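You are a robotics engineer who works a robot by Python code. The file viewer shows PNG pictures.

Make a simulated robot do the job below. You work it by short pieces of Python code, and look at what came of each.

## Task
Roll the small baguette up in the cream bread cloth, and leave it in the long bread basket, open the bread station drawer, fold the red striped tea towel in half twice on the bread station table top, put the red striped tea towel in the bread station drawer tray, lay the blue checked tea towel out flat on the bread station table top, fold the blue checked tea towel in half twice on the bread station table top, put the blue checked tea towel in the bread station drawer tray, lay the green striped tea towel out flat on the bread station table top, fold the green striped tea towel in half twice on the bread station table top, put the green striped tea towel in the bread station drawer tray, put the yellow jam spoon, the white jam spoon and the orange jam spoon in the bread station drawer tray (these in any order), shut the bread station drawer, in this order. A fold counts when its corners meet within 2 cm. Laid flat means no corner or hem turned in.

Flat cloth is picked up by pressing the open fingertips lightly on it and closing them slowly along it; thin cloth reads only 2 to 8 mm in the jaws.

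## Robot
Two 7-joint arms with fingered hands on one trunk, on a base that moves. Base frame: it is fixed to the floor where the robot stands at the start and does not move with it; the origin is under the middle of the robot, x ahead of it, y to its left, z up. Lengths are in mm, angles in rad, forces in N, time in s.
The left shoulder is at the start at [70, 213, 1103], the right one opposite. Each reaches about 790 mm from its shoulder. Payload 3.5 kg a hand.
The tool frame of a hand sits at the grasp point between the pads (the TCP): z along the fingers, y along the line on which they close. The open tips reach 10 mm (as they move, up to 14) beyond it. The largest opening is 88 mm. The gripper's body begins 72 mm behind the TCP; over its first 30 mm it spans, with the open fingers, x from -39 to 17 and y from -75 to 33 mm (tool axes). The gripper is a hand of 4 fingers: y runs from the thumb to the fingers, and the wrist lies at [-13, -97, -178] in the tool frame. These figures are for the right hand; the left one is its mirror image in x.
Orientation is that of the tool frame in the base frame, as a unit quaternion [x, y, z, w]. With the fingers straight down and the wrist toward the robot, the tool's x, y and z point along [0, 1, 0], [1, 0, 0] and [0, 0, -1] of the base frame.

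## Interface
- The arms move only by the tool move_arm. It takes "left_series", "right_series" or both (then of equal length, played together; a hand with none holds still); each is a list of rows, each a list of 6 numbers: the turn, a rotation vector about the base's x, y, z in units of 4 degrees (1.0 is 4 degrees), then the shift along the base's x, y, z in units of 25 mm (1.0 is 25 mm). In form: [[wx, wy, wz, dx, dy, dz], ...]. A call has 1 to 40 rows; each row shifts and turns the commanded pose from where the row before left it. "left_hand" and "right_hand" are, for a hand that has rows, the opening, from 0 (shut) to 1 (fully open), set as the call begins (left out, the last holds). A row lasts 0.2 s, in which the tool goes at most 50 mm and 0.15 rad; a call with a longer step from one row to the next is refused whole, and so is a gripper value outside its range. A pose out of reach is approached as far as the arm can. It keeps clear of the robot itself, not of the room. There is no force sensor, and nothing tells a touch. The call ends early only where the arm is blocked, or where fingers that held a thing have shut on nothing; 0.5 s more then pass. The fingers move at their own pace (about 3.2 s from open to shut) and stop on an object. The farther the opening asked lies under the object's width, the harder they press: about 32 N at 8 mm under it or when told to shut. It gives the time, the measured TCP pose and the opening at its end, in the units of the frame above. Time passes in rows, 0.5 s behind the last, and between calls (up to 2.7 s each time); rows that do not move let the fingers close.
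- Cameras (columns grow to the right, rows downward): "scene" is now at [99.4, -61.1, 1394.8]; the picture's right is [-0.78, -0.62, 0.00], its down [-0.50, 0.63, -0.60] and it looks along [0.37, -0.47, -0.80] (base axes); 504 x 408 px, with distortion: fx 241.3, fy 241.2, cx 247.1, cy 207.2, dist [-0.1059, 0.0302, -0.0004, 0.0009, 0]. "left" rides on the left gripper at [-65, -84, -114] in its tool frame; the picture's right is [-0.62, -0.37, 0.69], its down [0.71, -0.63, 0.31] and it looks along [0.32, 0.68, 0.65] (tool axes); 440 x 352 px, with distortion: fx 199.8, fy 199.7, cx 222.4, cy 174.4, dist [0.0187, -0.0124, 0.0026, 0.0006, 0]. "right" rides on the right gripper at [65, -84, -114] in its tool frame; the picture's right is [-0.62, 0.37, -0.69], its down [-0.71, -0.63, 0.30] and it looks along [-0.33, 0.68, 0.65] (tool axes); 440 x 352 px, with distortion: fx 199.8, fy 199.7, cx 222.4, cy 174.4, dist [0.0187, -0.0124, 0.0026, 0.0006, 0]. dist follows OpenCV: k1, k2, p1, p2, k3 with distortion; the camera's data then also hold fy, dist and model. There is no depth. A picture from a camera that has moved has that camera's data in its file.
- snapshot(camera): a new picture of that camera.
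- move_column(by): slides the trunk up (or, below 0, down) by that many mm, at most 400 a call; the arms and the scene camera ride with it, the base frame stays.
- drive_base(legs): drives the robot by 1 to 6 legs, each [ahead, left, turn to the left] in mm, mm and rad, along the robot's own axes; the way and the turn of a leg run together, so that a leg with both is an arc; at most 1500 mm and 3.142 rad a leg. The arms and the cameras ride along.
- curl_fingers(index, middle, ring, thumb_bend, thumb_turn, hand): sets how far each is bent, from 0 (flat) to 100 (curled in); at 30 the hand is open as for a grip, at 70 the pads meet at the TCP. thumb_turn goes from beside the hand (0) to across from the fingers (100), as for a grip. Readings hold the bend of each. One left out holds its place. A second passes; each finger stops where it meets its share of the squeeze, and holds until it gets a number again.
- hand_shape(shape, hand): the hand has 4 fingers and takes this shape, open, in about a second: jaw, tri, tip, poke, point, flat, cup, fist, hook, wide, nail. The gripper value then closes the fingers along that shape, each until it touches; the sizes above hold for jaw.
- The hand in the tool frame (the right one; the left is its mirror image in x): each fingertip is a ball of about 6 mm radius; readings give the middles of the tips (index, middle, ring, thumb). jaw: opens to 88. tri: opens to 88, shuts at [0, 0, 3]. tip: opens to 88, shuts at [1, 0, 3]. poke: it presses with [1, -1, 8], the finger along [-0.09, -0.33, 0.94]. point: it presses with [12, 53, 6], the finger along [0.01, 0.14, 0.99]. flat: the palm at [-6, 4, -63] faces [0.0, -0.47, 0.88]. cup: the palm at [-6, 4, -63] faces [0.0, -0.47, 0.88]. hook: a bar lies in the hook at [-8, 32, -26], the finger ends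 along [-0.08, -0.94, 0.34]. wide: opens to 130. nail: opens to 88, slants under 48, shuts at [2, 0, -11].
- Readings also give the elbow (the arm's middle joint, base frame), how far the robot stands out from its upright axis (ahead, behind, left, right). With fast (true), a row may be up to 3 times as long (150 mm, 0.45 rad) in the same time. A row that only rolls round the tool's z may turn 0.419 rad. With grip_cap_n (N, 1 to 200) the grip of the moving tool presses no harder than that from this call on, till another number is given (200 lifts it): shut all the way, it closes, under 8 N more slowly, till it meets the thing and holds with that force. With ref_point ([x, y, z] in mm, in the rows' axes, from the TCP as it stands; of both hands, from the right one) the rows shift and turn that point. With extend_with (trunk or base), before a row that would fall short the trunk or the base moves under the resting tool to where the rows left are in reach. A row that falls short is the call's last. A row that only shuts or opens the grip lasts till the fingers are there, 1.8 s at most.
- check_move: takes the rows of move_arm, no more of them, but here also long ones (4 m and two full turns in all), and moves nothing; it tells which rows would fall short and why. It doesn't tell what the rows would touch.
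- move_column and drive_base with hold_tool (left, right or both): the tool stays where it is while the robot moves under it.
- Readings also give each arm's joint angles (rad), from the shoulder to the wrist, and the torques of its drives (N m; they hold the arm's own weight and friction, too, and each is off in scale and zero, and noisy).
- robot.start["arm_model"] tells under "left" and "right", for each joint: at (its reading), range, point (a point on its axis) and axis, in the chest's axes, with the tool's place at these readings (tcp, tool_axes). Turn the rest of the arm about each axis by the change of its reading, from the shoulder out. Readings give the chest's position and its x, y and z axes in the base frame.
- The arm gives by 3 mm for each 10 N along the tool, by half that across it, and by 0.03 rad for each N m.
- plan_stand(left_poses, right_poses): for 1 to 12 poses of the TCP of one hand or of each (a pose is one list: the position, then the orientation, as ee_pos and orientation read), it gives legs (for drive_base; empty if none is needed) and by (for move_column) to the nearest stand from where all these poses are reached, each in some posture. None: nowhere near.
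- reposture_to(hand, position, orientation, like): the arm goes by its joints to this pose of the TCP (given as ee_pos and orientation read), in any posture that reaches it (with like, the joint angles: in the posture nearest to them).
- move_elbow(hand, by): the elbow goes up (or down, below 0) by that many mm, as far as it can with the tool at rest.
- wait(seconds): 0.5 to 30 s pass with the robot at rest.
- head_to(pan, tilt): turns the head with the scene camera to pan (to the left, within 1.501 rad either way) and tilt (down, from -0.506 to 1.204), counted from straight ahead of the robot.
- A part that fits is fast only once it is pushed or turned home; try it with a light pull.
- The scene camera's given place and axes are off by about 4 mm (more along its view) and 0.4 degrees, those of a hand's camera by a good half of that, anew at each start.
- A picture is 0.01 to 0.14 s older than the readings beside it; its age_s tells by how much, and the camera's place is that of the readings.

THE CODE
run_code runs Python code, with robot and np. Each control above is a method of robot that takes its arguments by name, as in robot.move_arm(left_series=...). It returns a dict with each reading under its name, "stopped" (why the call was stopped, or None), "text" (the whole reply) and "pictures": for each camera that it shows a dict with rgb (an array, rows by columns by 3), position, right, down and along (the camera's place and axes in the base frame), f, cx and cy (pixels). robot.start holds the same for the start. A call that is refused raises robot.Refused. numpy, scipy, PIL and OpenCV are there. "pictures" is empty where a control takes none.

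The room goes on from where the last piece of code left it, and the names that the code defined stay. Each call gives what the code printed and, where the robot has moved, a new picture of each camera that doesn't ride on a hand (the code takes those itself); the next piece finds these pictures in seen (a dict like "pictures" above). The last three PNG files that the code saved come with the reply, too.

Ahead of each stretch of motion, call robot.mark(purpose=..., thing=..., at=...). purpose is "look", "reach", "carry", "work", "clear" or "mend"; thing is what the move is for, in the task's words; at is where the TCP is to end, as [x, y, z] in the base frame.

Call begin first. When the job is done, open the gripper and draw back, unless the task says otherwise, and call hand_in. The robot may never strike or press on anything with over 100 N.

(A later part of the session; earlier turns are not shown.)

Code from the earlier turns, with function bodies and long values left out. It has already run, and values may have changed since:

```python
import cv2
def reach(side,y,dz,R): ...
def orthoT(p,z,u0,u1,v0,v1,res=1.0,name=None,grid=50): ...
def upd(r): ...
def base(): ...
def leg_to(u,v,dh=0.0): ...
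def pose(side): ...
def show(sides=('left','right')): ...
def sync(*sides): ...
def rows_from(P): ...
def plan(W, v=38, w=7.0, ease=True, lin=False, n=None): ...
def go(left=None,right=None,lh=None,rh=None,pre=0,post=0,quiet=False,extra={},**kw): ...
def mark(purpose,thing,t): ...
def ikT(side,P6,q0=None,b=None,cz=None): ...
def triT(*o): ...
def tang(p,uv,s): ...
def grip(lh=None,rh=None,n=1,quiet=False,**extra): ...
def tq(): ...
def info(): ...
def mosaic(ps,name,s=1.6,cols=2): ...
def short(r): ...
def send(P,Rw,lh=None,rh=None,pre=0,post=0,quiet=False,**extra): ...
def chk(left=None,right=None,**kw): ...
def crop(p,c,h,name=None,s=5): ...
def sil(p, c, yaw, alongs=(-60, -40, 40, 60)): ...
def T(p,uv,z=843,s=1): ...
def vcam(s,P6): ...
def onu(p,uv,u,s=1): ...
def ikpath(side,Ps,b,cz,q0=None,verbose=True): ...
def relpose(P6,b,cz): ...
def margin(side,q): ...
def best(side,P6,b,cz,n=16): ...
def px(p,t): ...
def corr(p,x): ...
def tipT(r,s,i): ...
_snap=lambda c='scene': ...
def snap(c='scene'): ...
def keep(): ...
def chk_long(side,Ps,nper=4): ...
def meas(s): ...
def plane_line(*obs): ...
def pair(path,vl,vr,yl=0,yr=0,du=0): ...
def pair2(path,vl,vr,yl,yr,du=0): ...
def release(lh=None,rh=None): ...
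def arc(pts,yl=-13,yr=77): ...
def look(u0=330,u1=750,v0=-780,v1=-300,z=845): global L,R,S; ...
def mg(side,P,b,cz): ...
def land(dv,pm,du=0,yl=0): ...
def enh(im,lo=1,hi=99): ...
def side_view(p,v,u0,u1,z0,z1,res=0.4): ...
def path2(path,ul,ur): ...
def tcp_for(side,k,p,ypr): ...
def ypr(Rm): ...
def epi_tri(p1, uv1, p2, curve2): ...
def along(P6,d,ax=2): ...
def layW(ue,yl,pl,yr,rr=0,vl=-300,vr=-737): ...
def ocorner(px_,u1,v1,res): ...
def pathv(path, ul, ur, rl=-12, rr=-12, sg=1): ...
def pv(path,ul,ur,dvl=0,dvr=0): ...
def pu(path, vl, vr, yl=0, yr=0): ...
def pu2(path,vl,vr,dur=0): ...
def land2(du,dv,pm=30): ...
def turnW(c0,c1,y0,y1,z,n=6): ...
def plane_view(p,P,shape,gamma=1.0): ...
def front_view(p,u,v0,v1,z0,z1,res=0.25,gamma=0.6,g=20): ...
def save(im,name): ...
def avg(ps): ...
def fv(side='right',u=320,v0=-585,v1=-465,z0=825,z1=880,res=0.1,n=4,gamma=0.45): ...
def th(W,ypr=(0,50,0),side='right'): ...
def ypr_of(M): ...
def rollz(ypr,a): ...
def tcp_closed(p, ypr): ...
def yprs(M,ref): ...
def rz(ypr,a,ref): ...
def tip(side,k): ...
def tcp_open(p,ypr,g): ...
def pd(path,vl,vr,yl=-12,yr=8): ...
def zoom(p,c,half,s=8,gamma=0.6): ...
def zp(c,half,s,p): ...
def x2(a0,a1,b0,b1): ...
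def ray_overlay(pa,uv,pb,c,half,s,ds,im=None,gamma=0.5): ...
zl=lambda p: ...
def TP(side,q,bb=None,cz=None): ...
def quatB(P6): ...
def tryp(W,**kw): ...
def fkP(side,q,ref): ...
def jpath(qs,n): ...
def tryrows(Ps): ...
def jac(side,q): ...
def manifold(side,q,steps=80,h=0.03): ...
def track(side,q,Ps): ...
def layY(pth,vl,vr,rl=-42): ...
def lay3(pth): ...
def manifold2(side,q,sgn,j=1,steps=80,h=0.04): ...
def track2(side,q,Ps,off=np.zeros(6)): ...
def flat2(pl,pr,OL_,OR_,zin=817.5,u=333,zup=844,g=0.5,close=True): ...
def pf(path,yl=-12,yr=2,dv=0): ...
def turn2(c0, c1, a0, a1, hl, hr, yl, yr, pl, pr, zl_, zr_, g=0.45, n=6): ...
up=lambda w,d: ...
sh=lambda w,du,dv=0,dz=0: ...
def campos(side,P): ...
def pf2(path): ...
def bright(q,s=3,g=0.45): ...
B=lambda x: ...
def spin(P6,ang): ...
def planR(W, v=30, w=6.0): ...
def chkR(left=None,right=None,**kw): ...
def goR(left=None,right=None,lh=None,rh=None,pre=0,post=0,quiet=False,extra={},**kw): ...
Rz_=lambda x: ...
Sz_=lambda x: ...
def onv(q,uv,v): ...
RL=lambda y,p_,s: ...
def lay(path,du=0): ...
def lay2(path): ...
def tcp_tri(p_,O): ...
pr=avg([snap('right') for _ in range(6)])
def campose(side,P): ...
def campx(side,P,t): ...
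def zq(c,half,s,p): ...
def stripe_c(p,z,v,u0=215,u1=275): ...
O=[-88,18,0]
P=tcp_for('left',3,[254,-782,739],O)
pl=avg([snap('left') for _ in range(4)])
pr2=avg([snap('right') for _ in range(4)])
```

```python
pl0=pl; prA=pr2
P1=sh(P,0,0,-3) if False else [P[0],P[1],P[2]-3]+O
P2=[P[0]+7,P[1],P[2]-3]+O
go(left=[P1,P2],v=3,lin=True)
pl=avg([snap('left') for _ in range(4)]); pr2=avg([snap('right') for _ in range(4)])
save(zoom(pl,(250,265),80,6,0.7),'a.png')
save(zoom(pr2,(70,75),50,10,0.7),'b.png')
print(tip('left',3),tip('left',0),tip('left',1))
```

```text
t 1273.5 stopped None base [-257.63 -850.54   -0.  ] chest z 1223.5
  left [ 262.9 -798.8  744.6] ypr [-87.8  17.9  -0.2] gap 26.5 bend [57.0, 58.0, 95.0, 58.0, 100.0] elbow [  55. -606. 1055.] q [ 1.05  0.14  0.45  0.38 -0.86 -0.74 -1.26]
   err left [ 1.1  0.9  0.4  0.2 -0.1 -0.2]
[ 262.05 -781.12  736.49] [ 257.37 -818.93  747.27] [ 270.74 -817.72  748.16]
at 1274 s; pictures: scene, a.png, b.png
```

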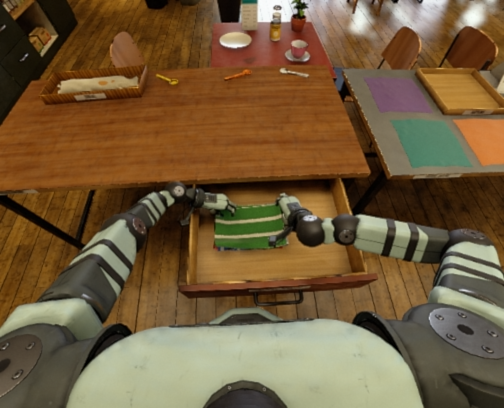

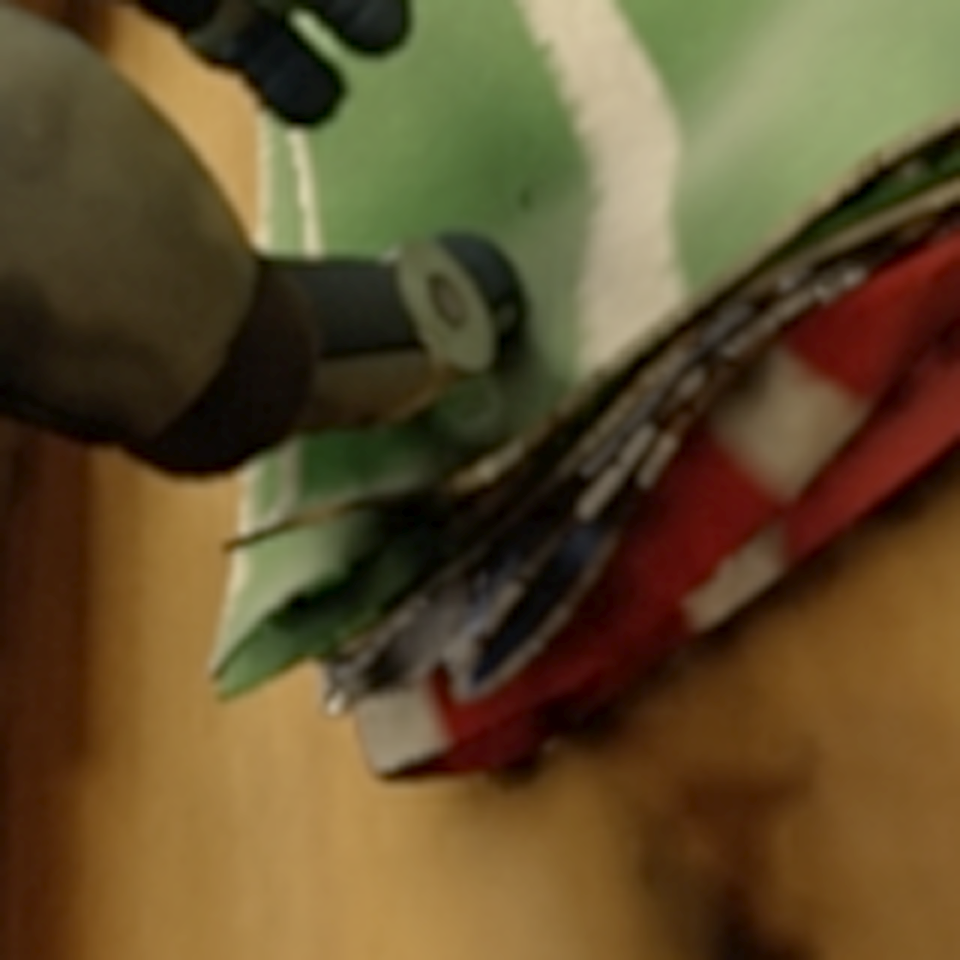

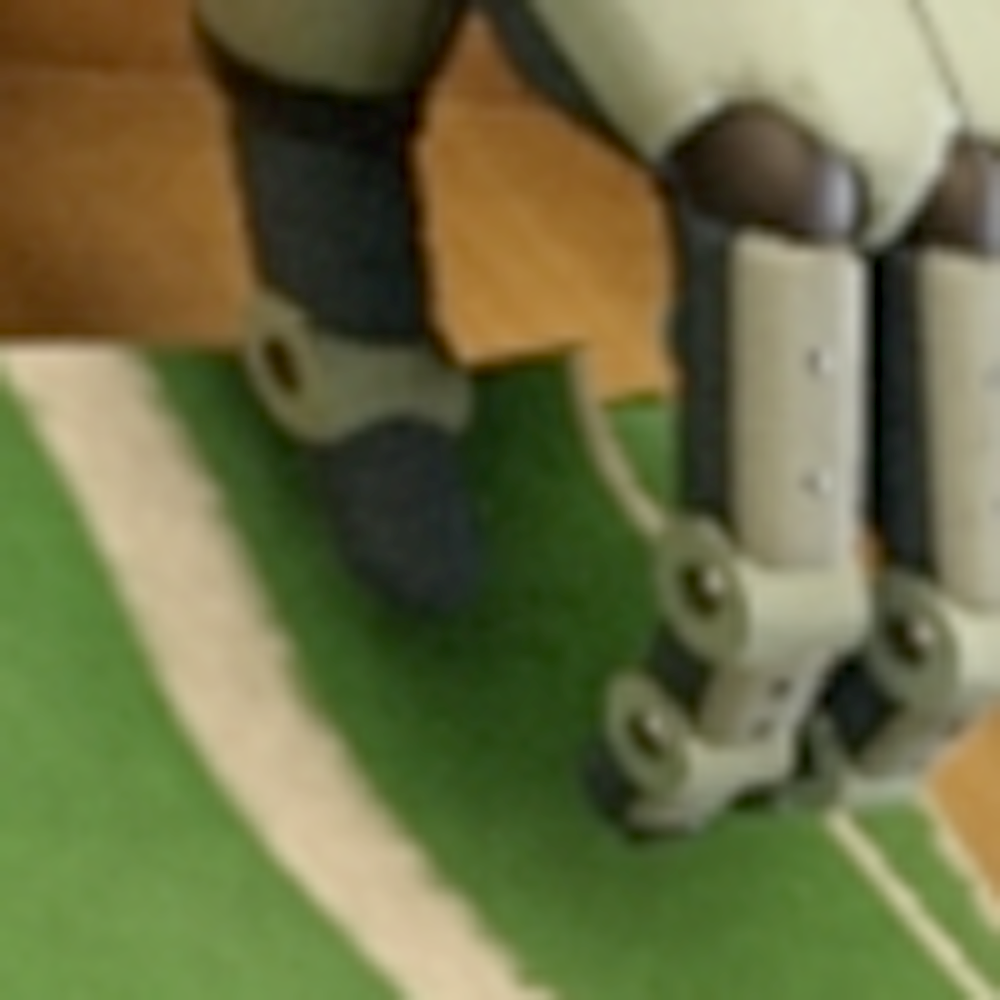

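```python
P1=[P[0]+6,P[1],P[2]-7.5]+O
P2=[P[0]+13,P[1],P[2]-7.5]+O
go(left=[P1,P2],v=3,lin=True)
pl=avg([snap('left') for _ in range(4)]); pr2=avg([snap('right') for _ in range(4)])
save(zoom(pl,(250,265),80,6,0.7),'a.png')
save(zoom(pr2,(70,75),50,10,0.7),'b.png')
print(tip('left',3),tip('left',0),tip('left',1))
```

```text
t 1274.9 stopped None base [-257.63 -850.54   -0.  ] chest z 1223.5
  left [ 268.8 -799.2  739.9] ypr [-87.8  17.9  -0.3] gap 26.5 bend [57.0, 58.0, 95.0, 58.0, 100.0] elbow [  49. -614. 1046.] q [ 1.01  0.13  0.61  0.32 -0.72 -0.86 -1.39]
   err left [ 1.   0.5  0.2  0.2 -0.1 -0.3]
[ 267.89 -781.52  731.78] [ 263.22 -819.33  742.59] [ 276.59 -818.12  743.44]
at 1275 s; pictures: scene, a.png, b.png
```

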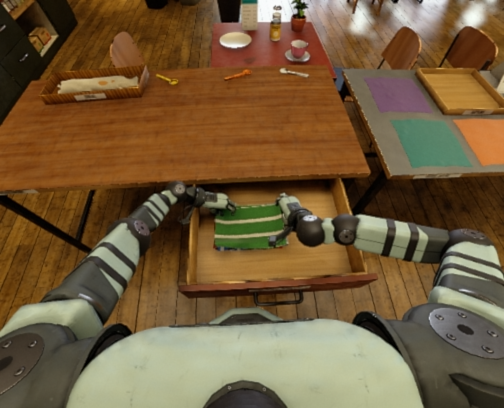

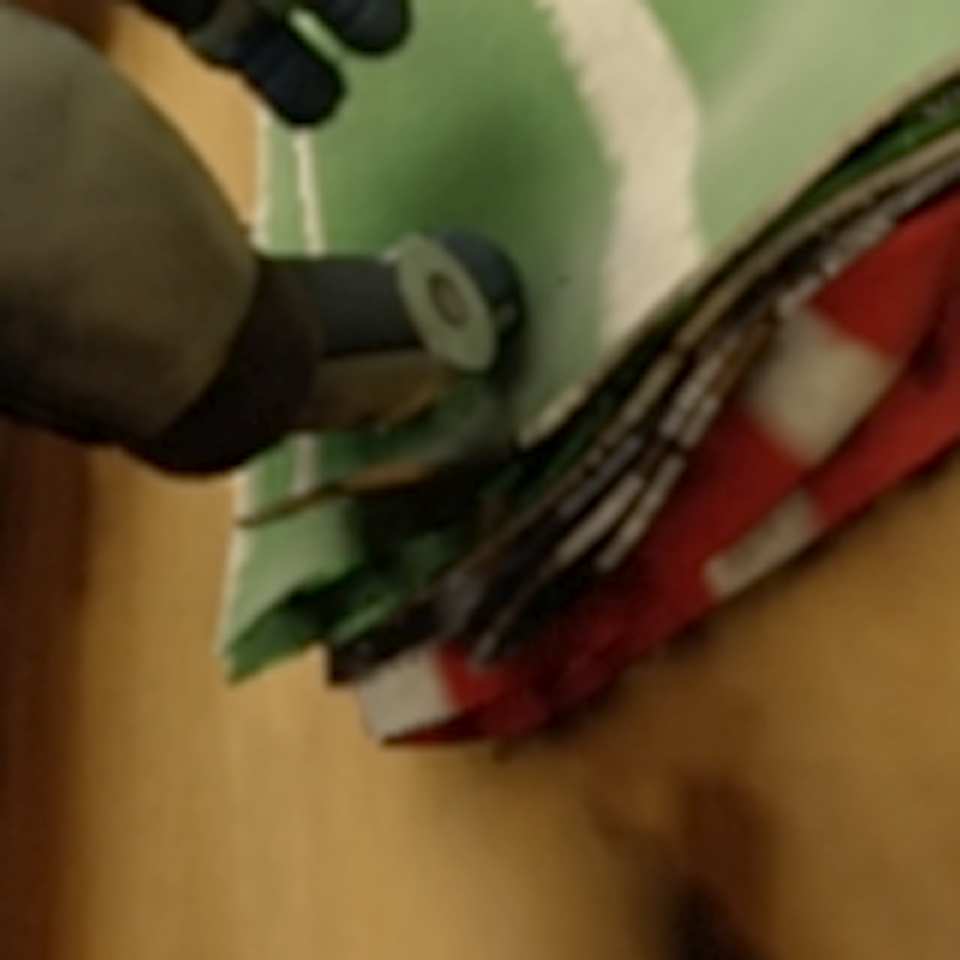

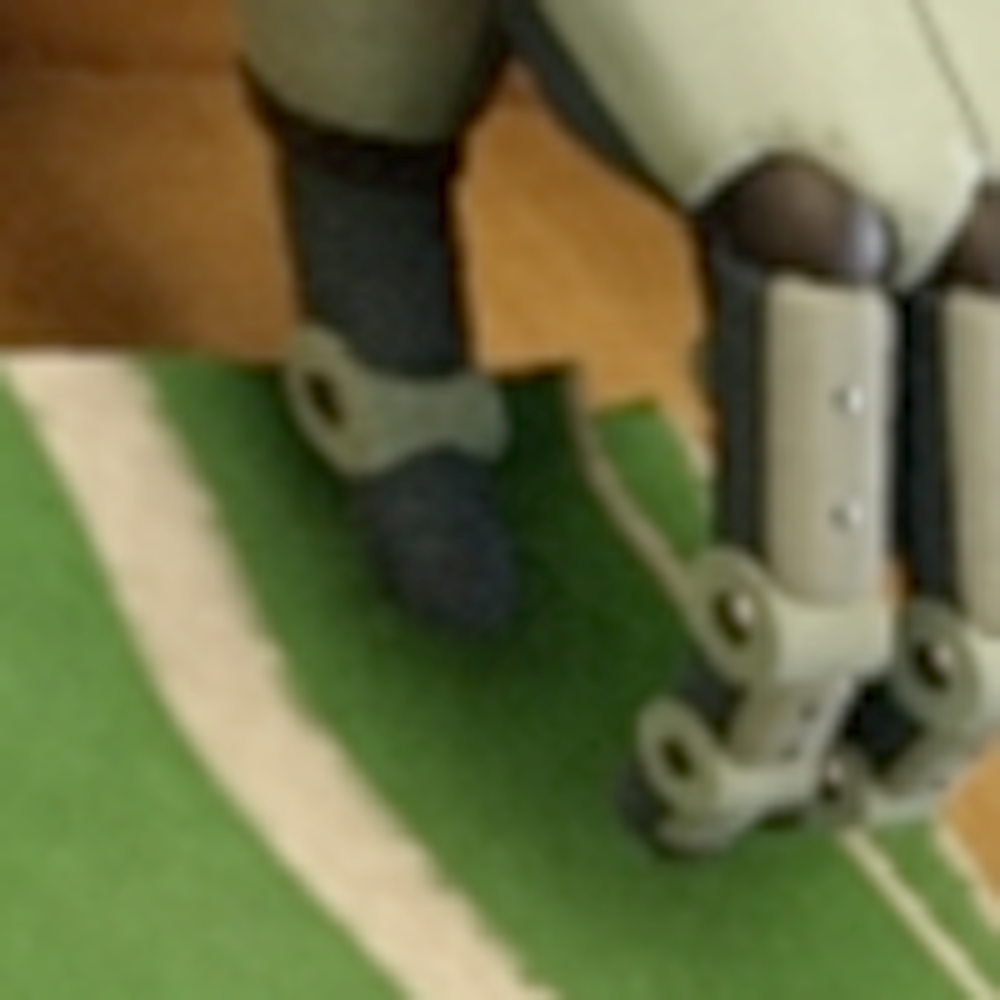

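```python
P1=[P[0]+10,P[1],P[2]-11.5]+O
P2=[P[0]+16,P[1],P[2]-11.5]+O
go(left=[[P[0]+10,P[1],P[2]-7.5]+O,P1,P2],v=3,lin=True)
pl=avg([snap('left') for _ in range(4)]); pr2=avg([snap('right') for _ in range(4)])
save(zoom(pl,(250,265),80,6,0.7),'a.png')
save(zoom(pr2,(70,75),50,10,0.7),'b.png')
print(tip('left',3),tip('left',0),tip('left',1))
```

```text
t 1276.4 stopped None base [-257.63 -850.54   -0.  ] chest z 1223.5
  left [ 271.6 -799.2  735.5] ypr [-87.8  18.   -0.4] gap 24.8 bend [57.0, 58.0, 95.0, 59.0, 100.0] elbow [  46. -620. 1042.] q [ 0.98  0.11  0.72  0.28 -0.6  -0.94 -1.52]
   err left [ 0.8  0.5 -0.2  0.2  0.  -0.4]
[ 269.54 -781.85  726.91] [ 266.07 -819.33  738.25] [ 279.44 -818.12  739.08]
at 1276 s; pictures: scene, a.png, b.png
```

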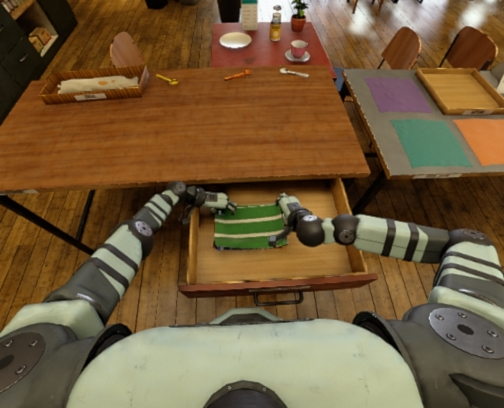

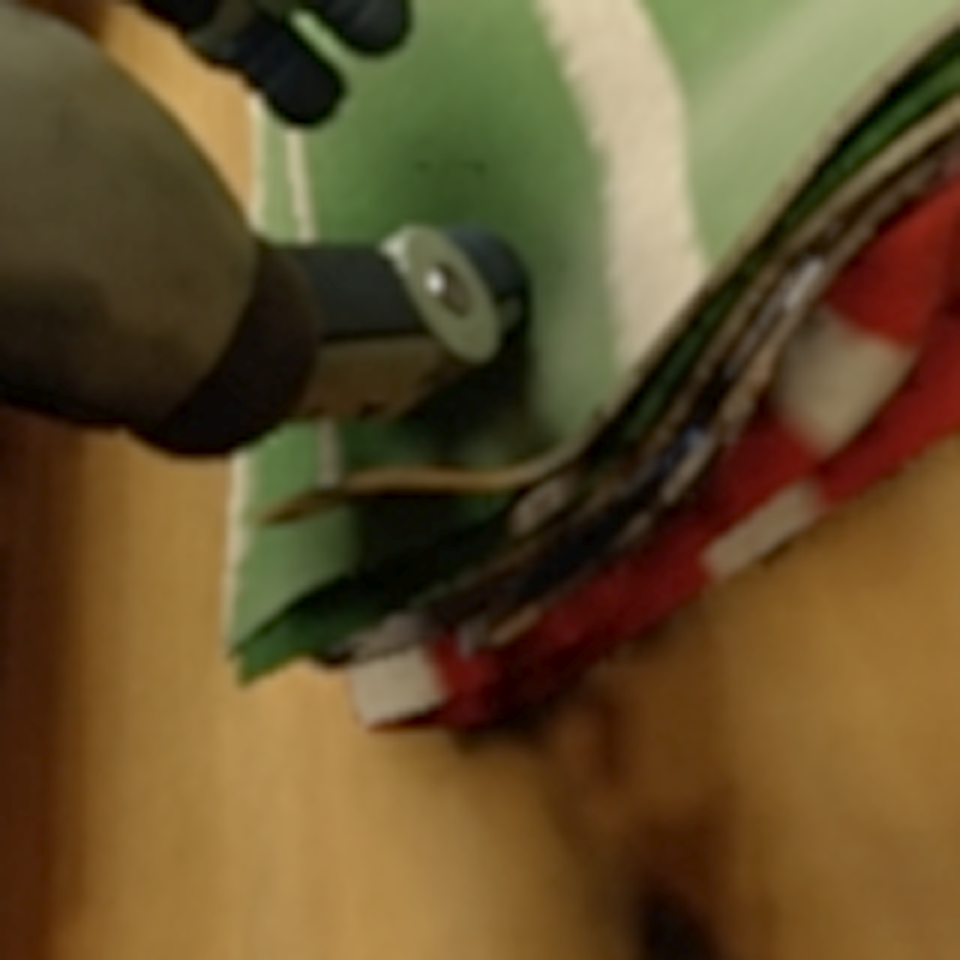

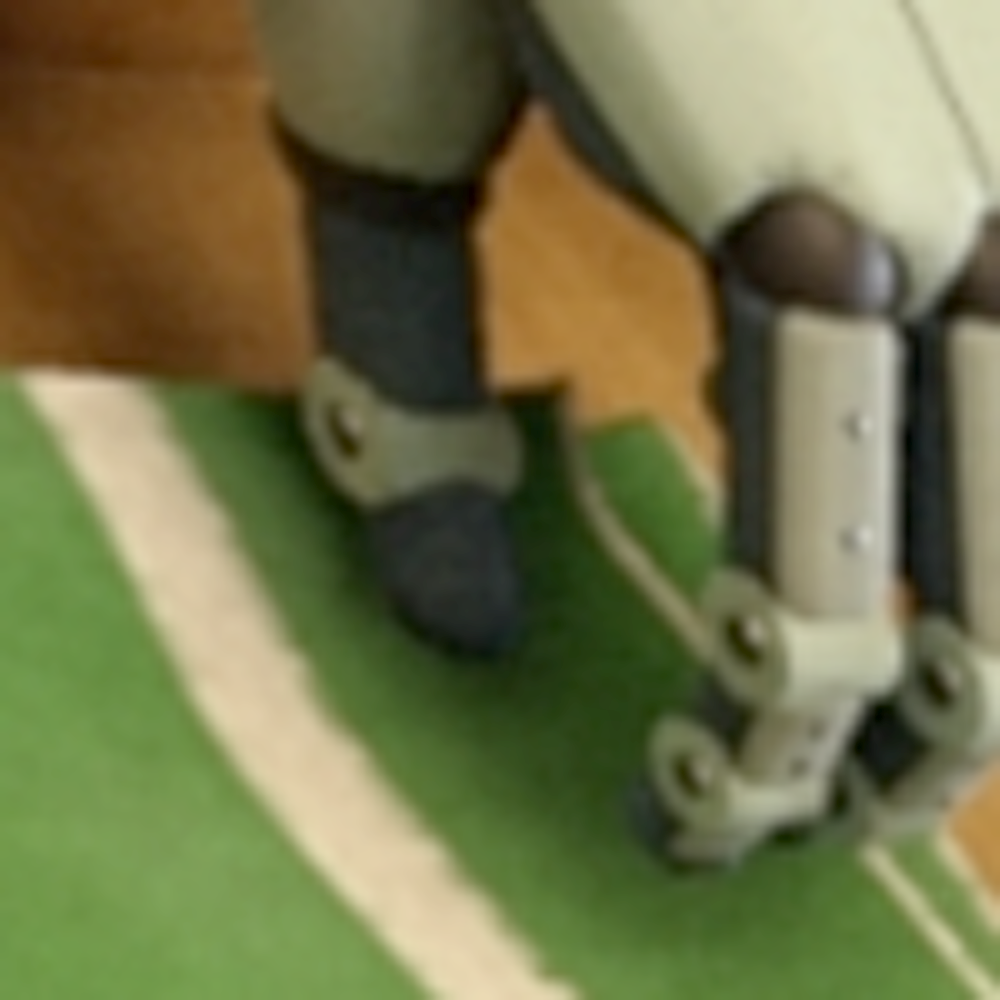

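```python
def ft(p,xy,z): return T(p,zq((250,265),80,6,xy),z)
print('before red',ft(pl,(370,725),718),'L3',ft(pl,(242,683),732),'stripe',ft(pl,(622,378),731))
print('orig red',ft(pl0,(358,812),718),'L3',ft(pl0,(198,738),732),'stripe',ft(pl0,(548,438),734))
plB=pl; prB=pr2
P2=[P[0]+23,P[1],P[2]-11]+O
go(left=[P2],v=3,lin=True)
pl=avg([snap('left') for _ in range(4)]); pr2=avg([snap('right') for _ in range(4)])
save(zoom(pl,(250,265),80,6,0.7),'a.png')
save(zoom(pr2,(70,75),50,10,0.7),'b.png')
print(tip('left',3),tip('left',0),tip('left',1))
```

```text
before red [ 305.  -751.8  718. ] L3 [ 309.5 -755.   732. ] stripe [ 252.4 -756.1  731. ]
orig red [ 304.9 -751.3  718. ] L3 [ 316.9 -761.6  732. ] stripe [ 252.2 -762.3  734. ]
t 1278.2 stopped None base [-257.63 -850.54   -0.  ] chest z 1223.5
  left [ 278.2 -798.5  735.9] ypr [-87.8  18.   -0.4] gap 26.0 bend [57.0, 58.0, 95.0, 58.0, 100.0] elbow [  47. -626. 1042.] q [ 0.98  0.1   0.83  0.24 -0.45 -1.   -1.65]
   err left [ 0.4  1.1 -0.3  0.2  0.  -0.4]
[ 278.39 -780.18  727.93] [ 272.65 -818.69  738.65] [ 286.02 -817.48  739.48]
at 1278 s; pictures: scene, a.png, b.png
```

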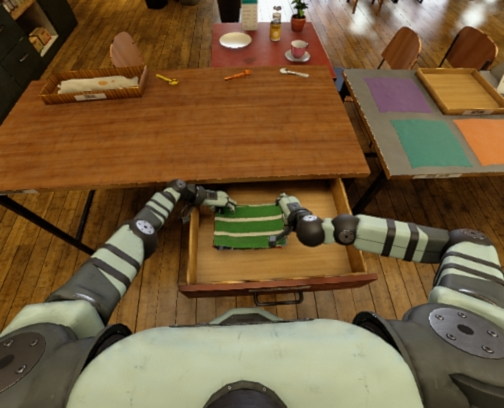

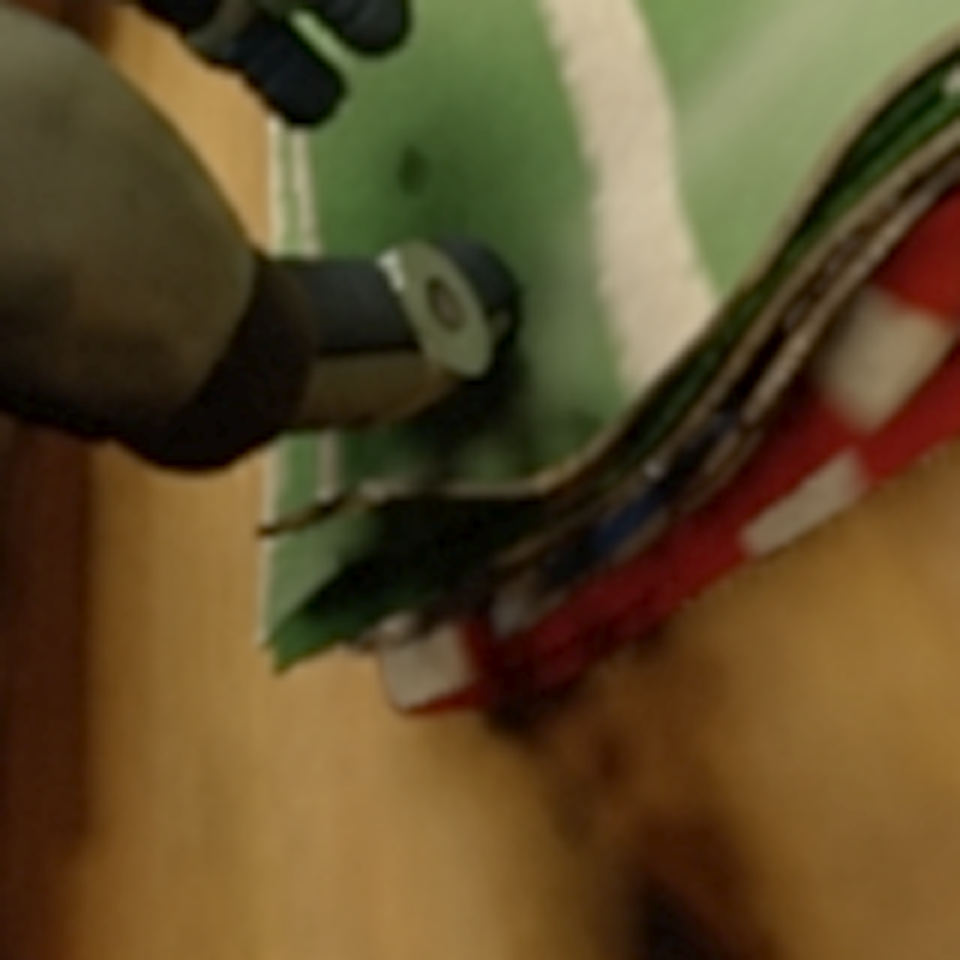

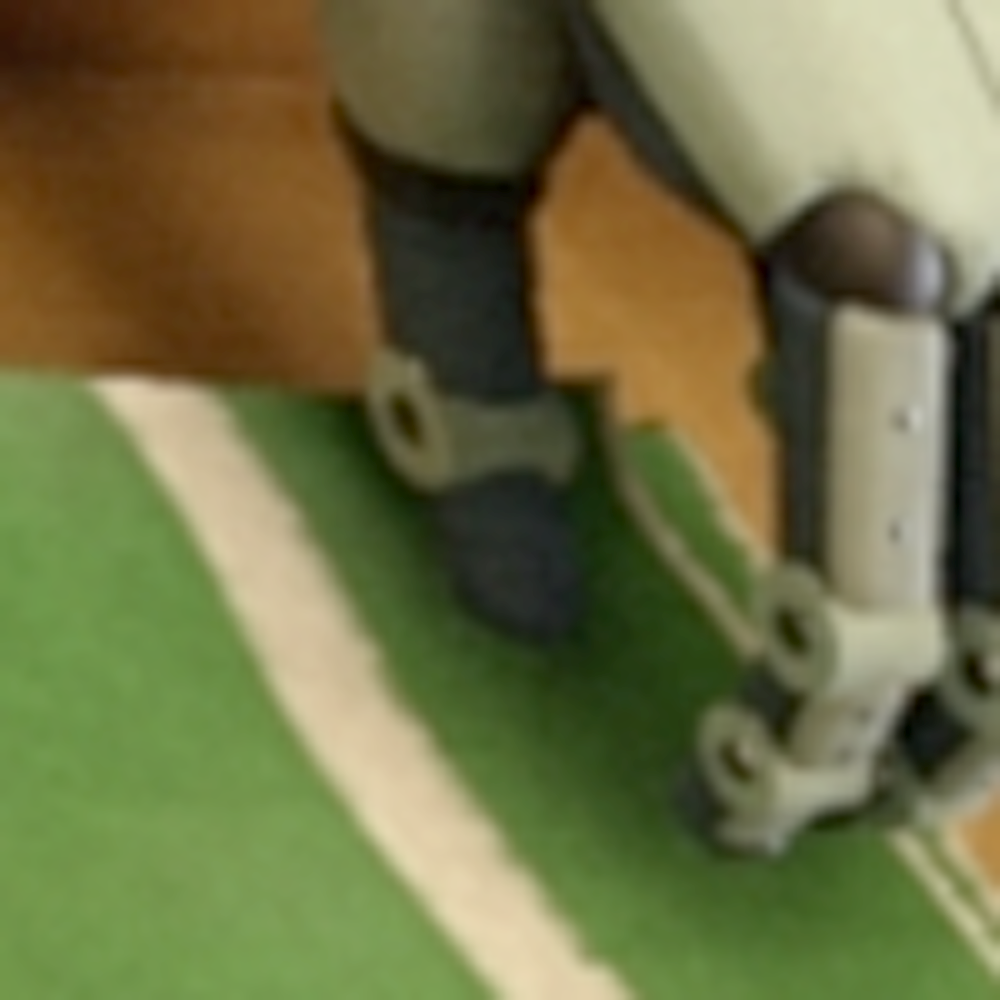

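```python
P2=[P[0]+27,P[1],P[2]-11]+O
go(left=[P2,[P[0]+27,P[1],P[2]+5]+O],v=4,lin=True,quiet=True)
mark('clear','green striped tea towel',[278,-782,795])
go(left=[[278,-782,795]+O],v=25)
pl=avg([snap('left') for _ in range(6)]); pr2=avg([snap('right') for _ in range(6)])
c=px(pl,[300,-764,738]); print(c)
save(zoom(pl,c,36,14,0.6),'a.png')
save(zoom(pr2,(82,68),22,20,0.7),'b.png')
save(bright(pl,2,0.7),'c.png')
```

```text
t 1280.8 stopped None base [-257.63 -850.54   -0.  ] chest z 1223.1
  left [ 278.  -779.9  795.8] ypr [-87.8  17.9  -0.2] gap 26.7 bend [57.0, 58.0, 95.0, 58.0, 100.0] elbow [  86. -562. 1133.] q [ 1.34  0.3   0.56  0.86 -0.57 -0.72 -1.55]
   err left [-0.   2.1  0.8  0.2 -0.1 -0.2]
[269.57 269.61]
at 1281 s; pictures: scene, a.png, b.png, c.png
```

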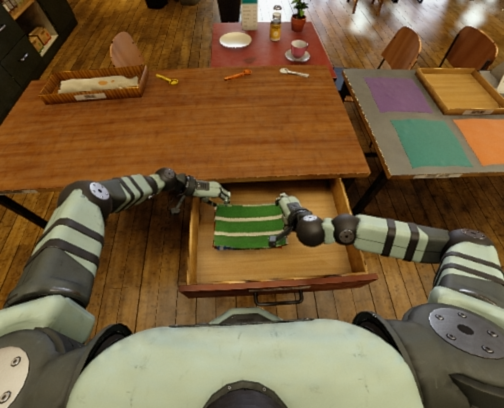

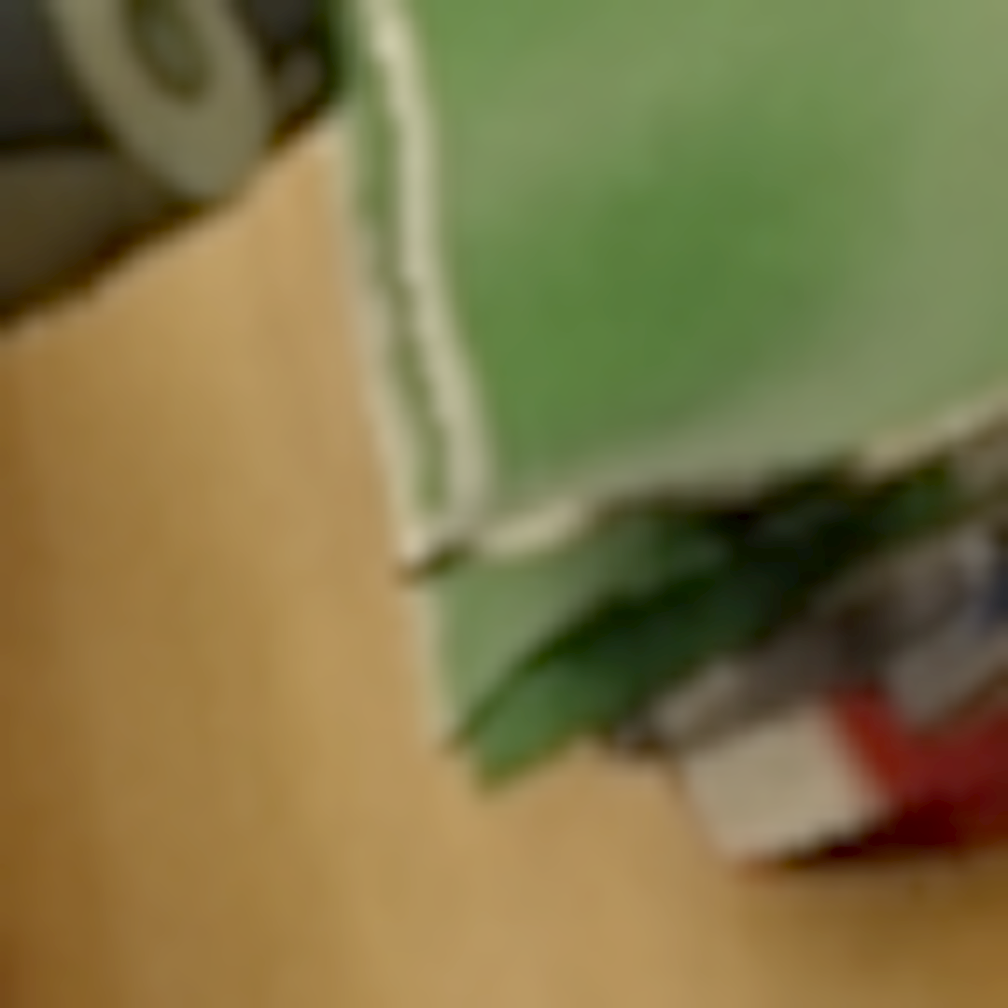

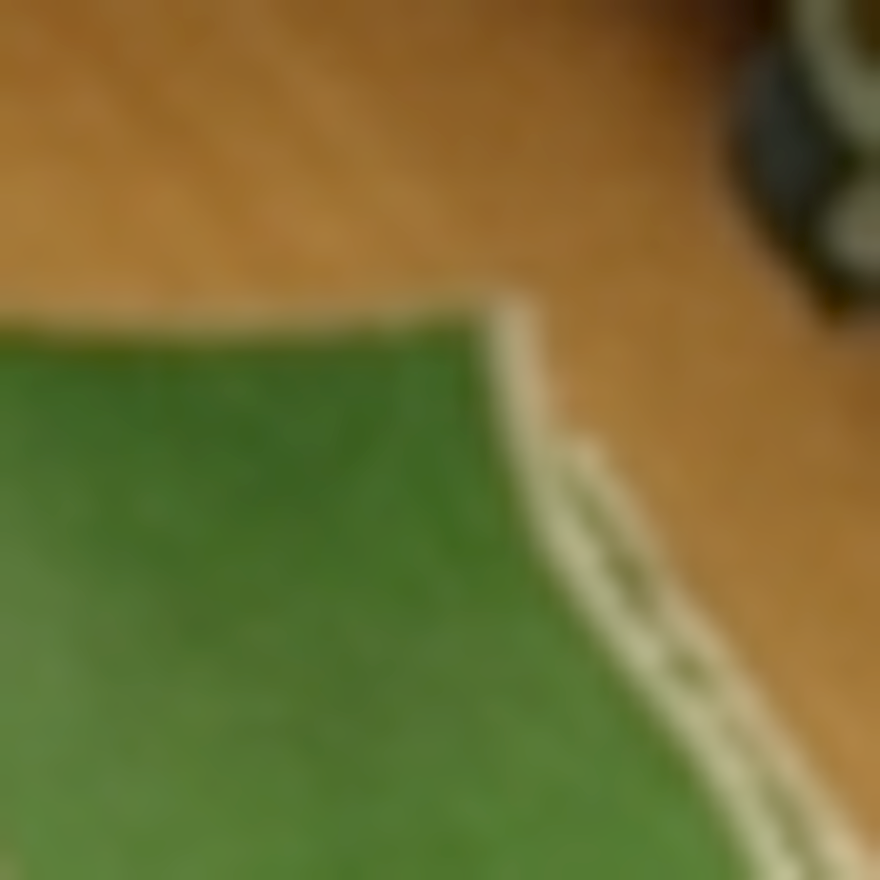

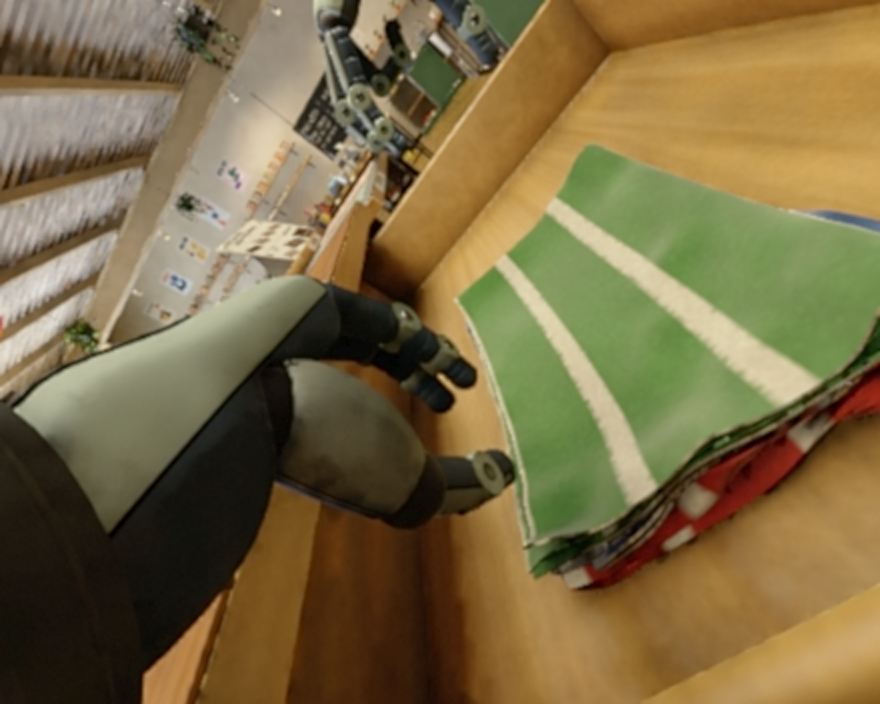

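```python
L1=triT((pl,zq(c,36,14,(400,575)),1),(pr2,zq((82,68),22,20,(525,295)),1))
L2=triT((pl,zq(c,36,14,(445,745)),1),(pr2,zq((82,68),22,20,(575,420)),1))
print(L1,L2,np.linalg.norm(L1[0]-L2[0]))
for z in (738,734,730,726): print(z,T(pl,zq(c,36,14,(445,745)),z),T(pl,zq(c,36,14,(485,795)),z),T(pl,zq(c,36,14,(605,742)),z))
save(zoom(pl,(275,278),18,28,0.4),'a.png')
save(zoom(pr2,(190,200),22,20,0.6),'b.png')
save(bright(pr2,2,0.7),'c.png')
```

```text
(array([ 306. , -763.1,  740.3]), [1.7, 1.7]) (array([ 316.7, -761.8,  726.3]), [1.4, 1.4]) 17.66861624462991
738 [ 310.  -755.4  738. ] [ 308.3 -751.6  738. ] [ 299.3 -750.2  738. ]
734 [ 312.9 -757.8  734. ] [ 311.1 -754.   734. ] [ 301.9 -752.5  734. ]
730 [ 315.8 -760.3  730. ] [ 313.9 -756.4  730. ] [ 304.4 -754.9  730. ]
726 [ 318.7 -762.8  726. ] [ 316.8 -758.7  726. ] [ 307.  -757.2  726. ]
at 1281 s; pictures: a.png, b.png, c.png
```

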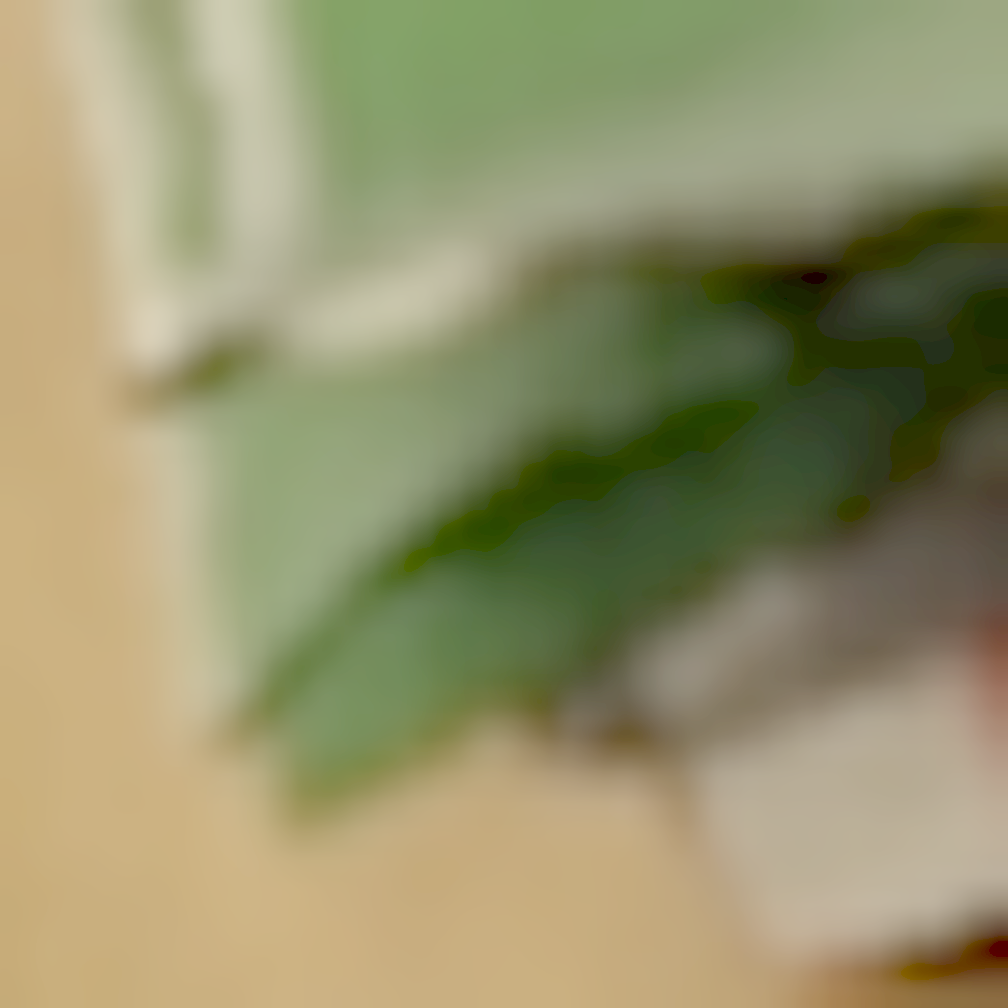

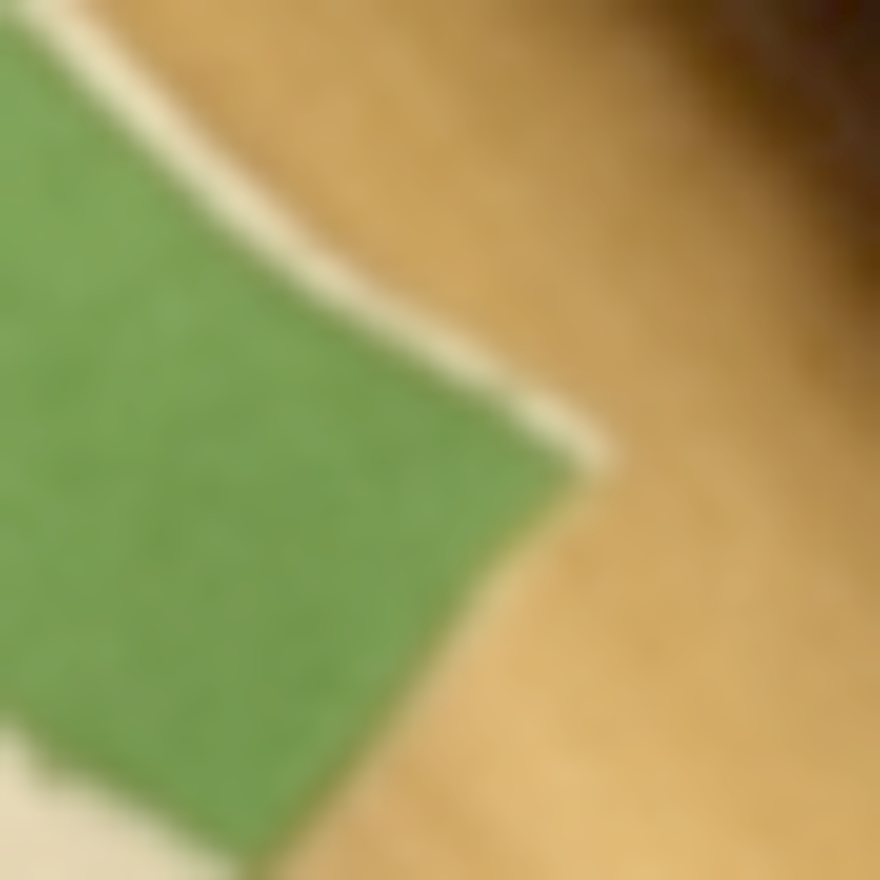

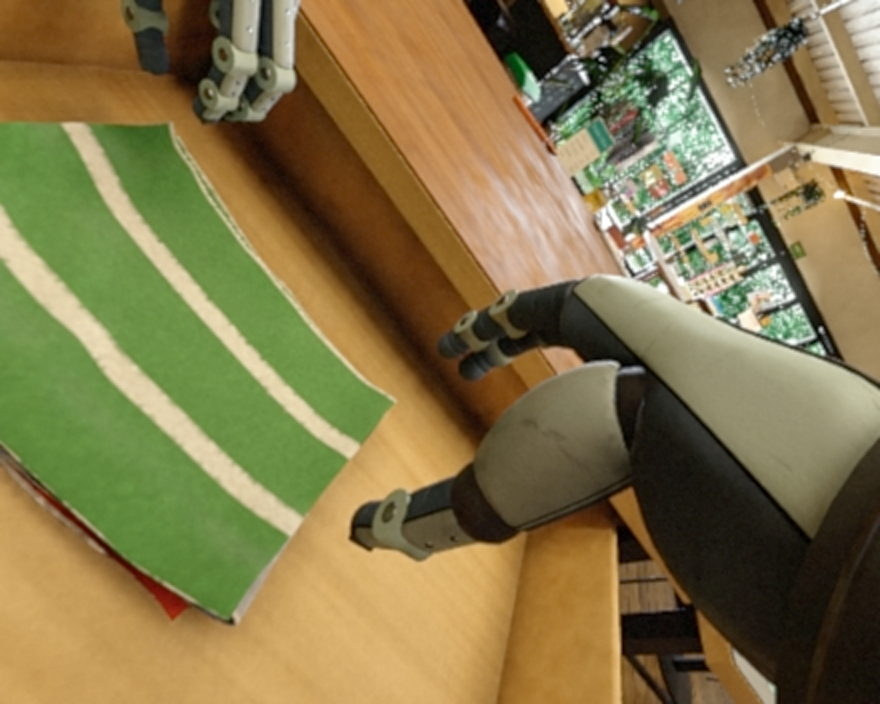

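```python
plC=pl; prC=pr2
Q=tcp_for('left',3,[262,-782,729.3],O); print(np.round(Q,1))
mark('mend','green striped tea towel',[Q[0]+10,Q[1],Q[2]])
go(left=[[Q[0],Q[1],Q[2]+14]+O,Q],v=16,quiet=True)
prD=avg([snap('right') for _ in range(3)])
go(left=[[Q[0]+9,Q[1],Q[2]]+O],v=3,lin=True)
pl=avg([snap('left') for _ in range(4)]); pr2=avg([snap('right') for _ in range(4)])
save(zoom(pl,(250,265),80,6,0.7),'a.png')
save(np.hstack([zoom(prD,(70,75),50,6,0.7),zoom(pr2,(70,75),50,6,0.7)]),'b.png')
print(tip('left',3))
for nm,p_ in (('start',pr),('afterstroke1',prC),('pressed',prD),('now',pr2)): print(nm,[round(stripe_c(p_,730,v_,225,285),1) for v_ in (-770,-800,-850,-900)])
```

```text
[ 262.7 -799.5  737.7  -88.    18.     0. ]
t 1283.2 stopped None base [-257.63 -850.54   -0.  ] chest z 1223.1
  left [ 272.1 -798.   737.8] ypr [-87.8  18.   -0.4] gap 26.9 bend [57.0, 58.0, 95.0, 57.0, 100.0] elbow [  59. -603. 1060.] q [ 1.06  0.17  0.73  0.46 -0.51 -0.87 -1.61]
   err left [ 0.4  1.6  0.1  0.2  0.  -0.4]
[ 271.33 -780.44  729.36]
start [np.float64(240.3), np.float64(231.6), np.float64(230.2), np.float64(232.5)]
afterstroke1 [np.float64(249.5), np.float64(241.6), np.float64(237.7), np.float64(237.3)]
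pressed [np.float64(245.7), np.float64(239.7), np.float64(237.6), np.float64(237.3)]
now [np.float64(249.9), np.float64(242.9), np.float64(238.8), np.float64(237.7)]
at 1283 s; pictures: scene, a.png, b.png
```

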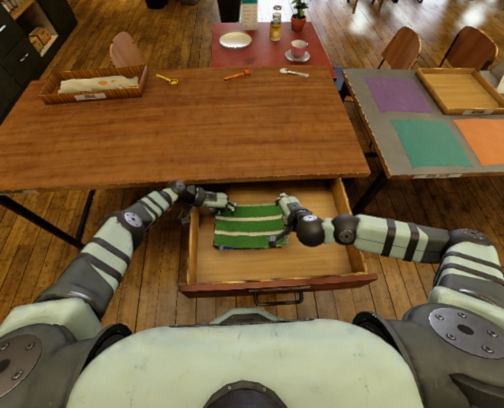

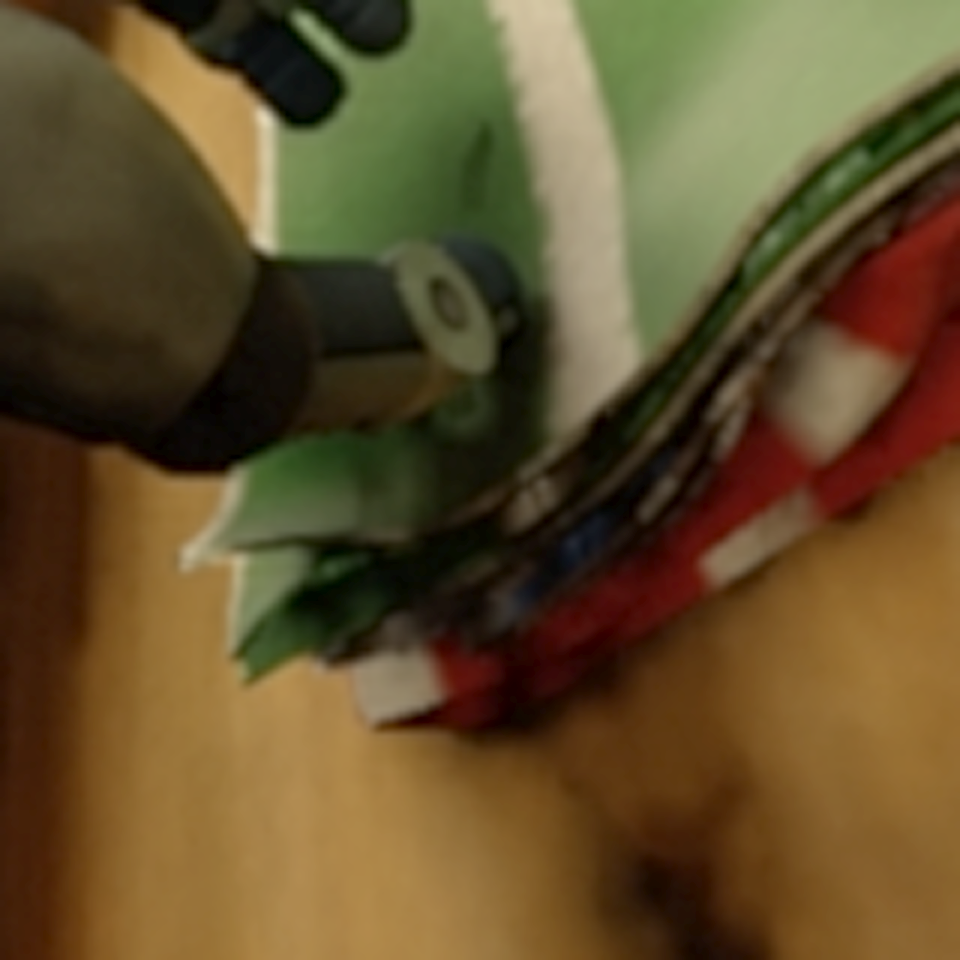

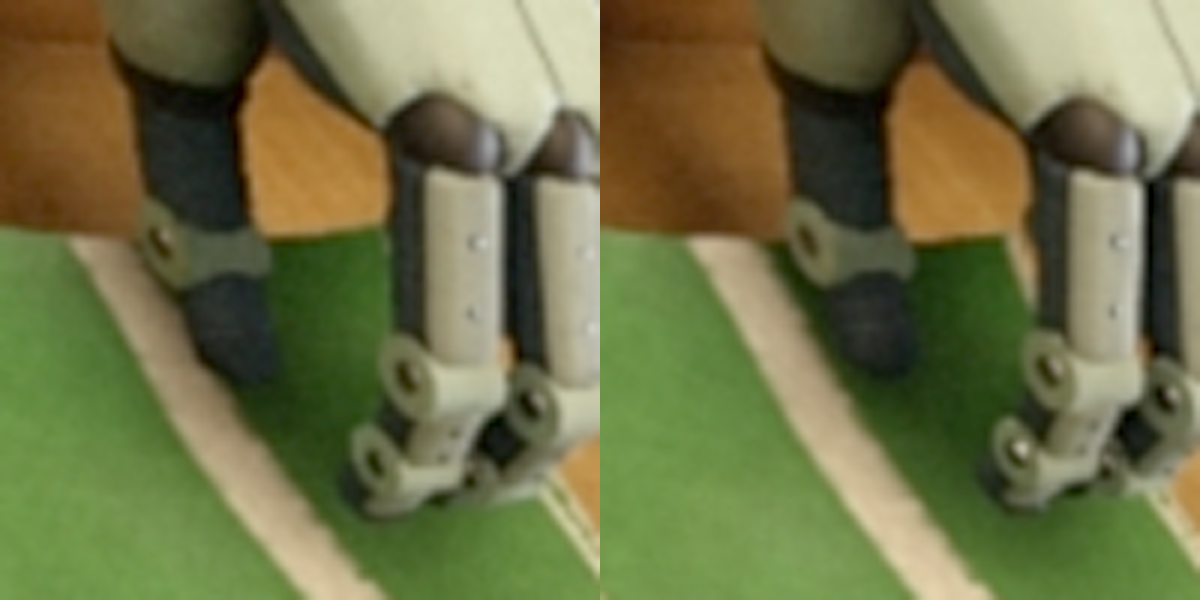

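```python
go(left=[[Q[0]+16,Q[1],Q[2]-0.7]+O],v=3,lin=True,quiet=True)
pl=avg([snap('left') for _ in range(4)]); pr2=avg([snap('right') for _ in range(4)])
save(zoom(pl,(250,265),80,6,0.7),'a.png')
print(tip('left',3))
for nm,p_ in (('now',pr2),): print(nm,[round(stripe_c(p_,730,v_,225,285),1) for v_ in (-770,-800,-850,-900)])
```

```text
[ 279.28 -780.87  729.59]
now [np.float64(252.9), np.float64(246.4), np.float64(241.3), np.float64(239.6)]
at 1284 s; pictures: scene, a.png
```

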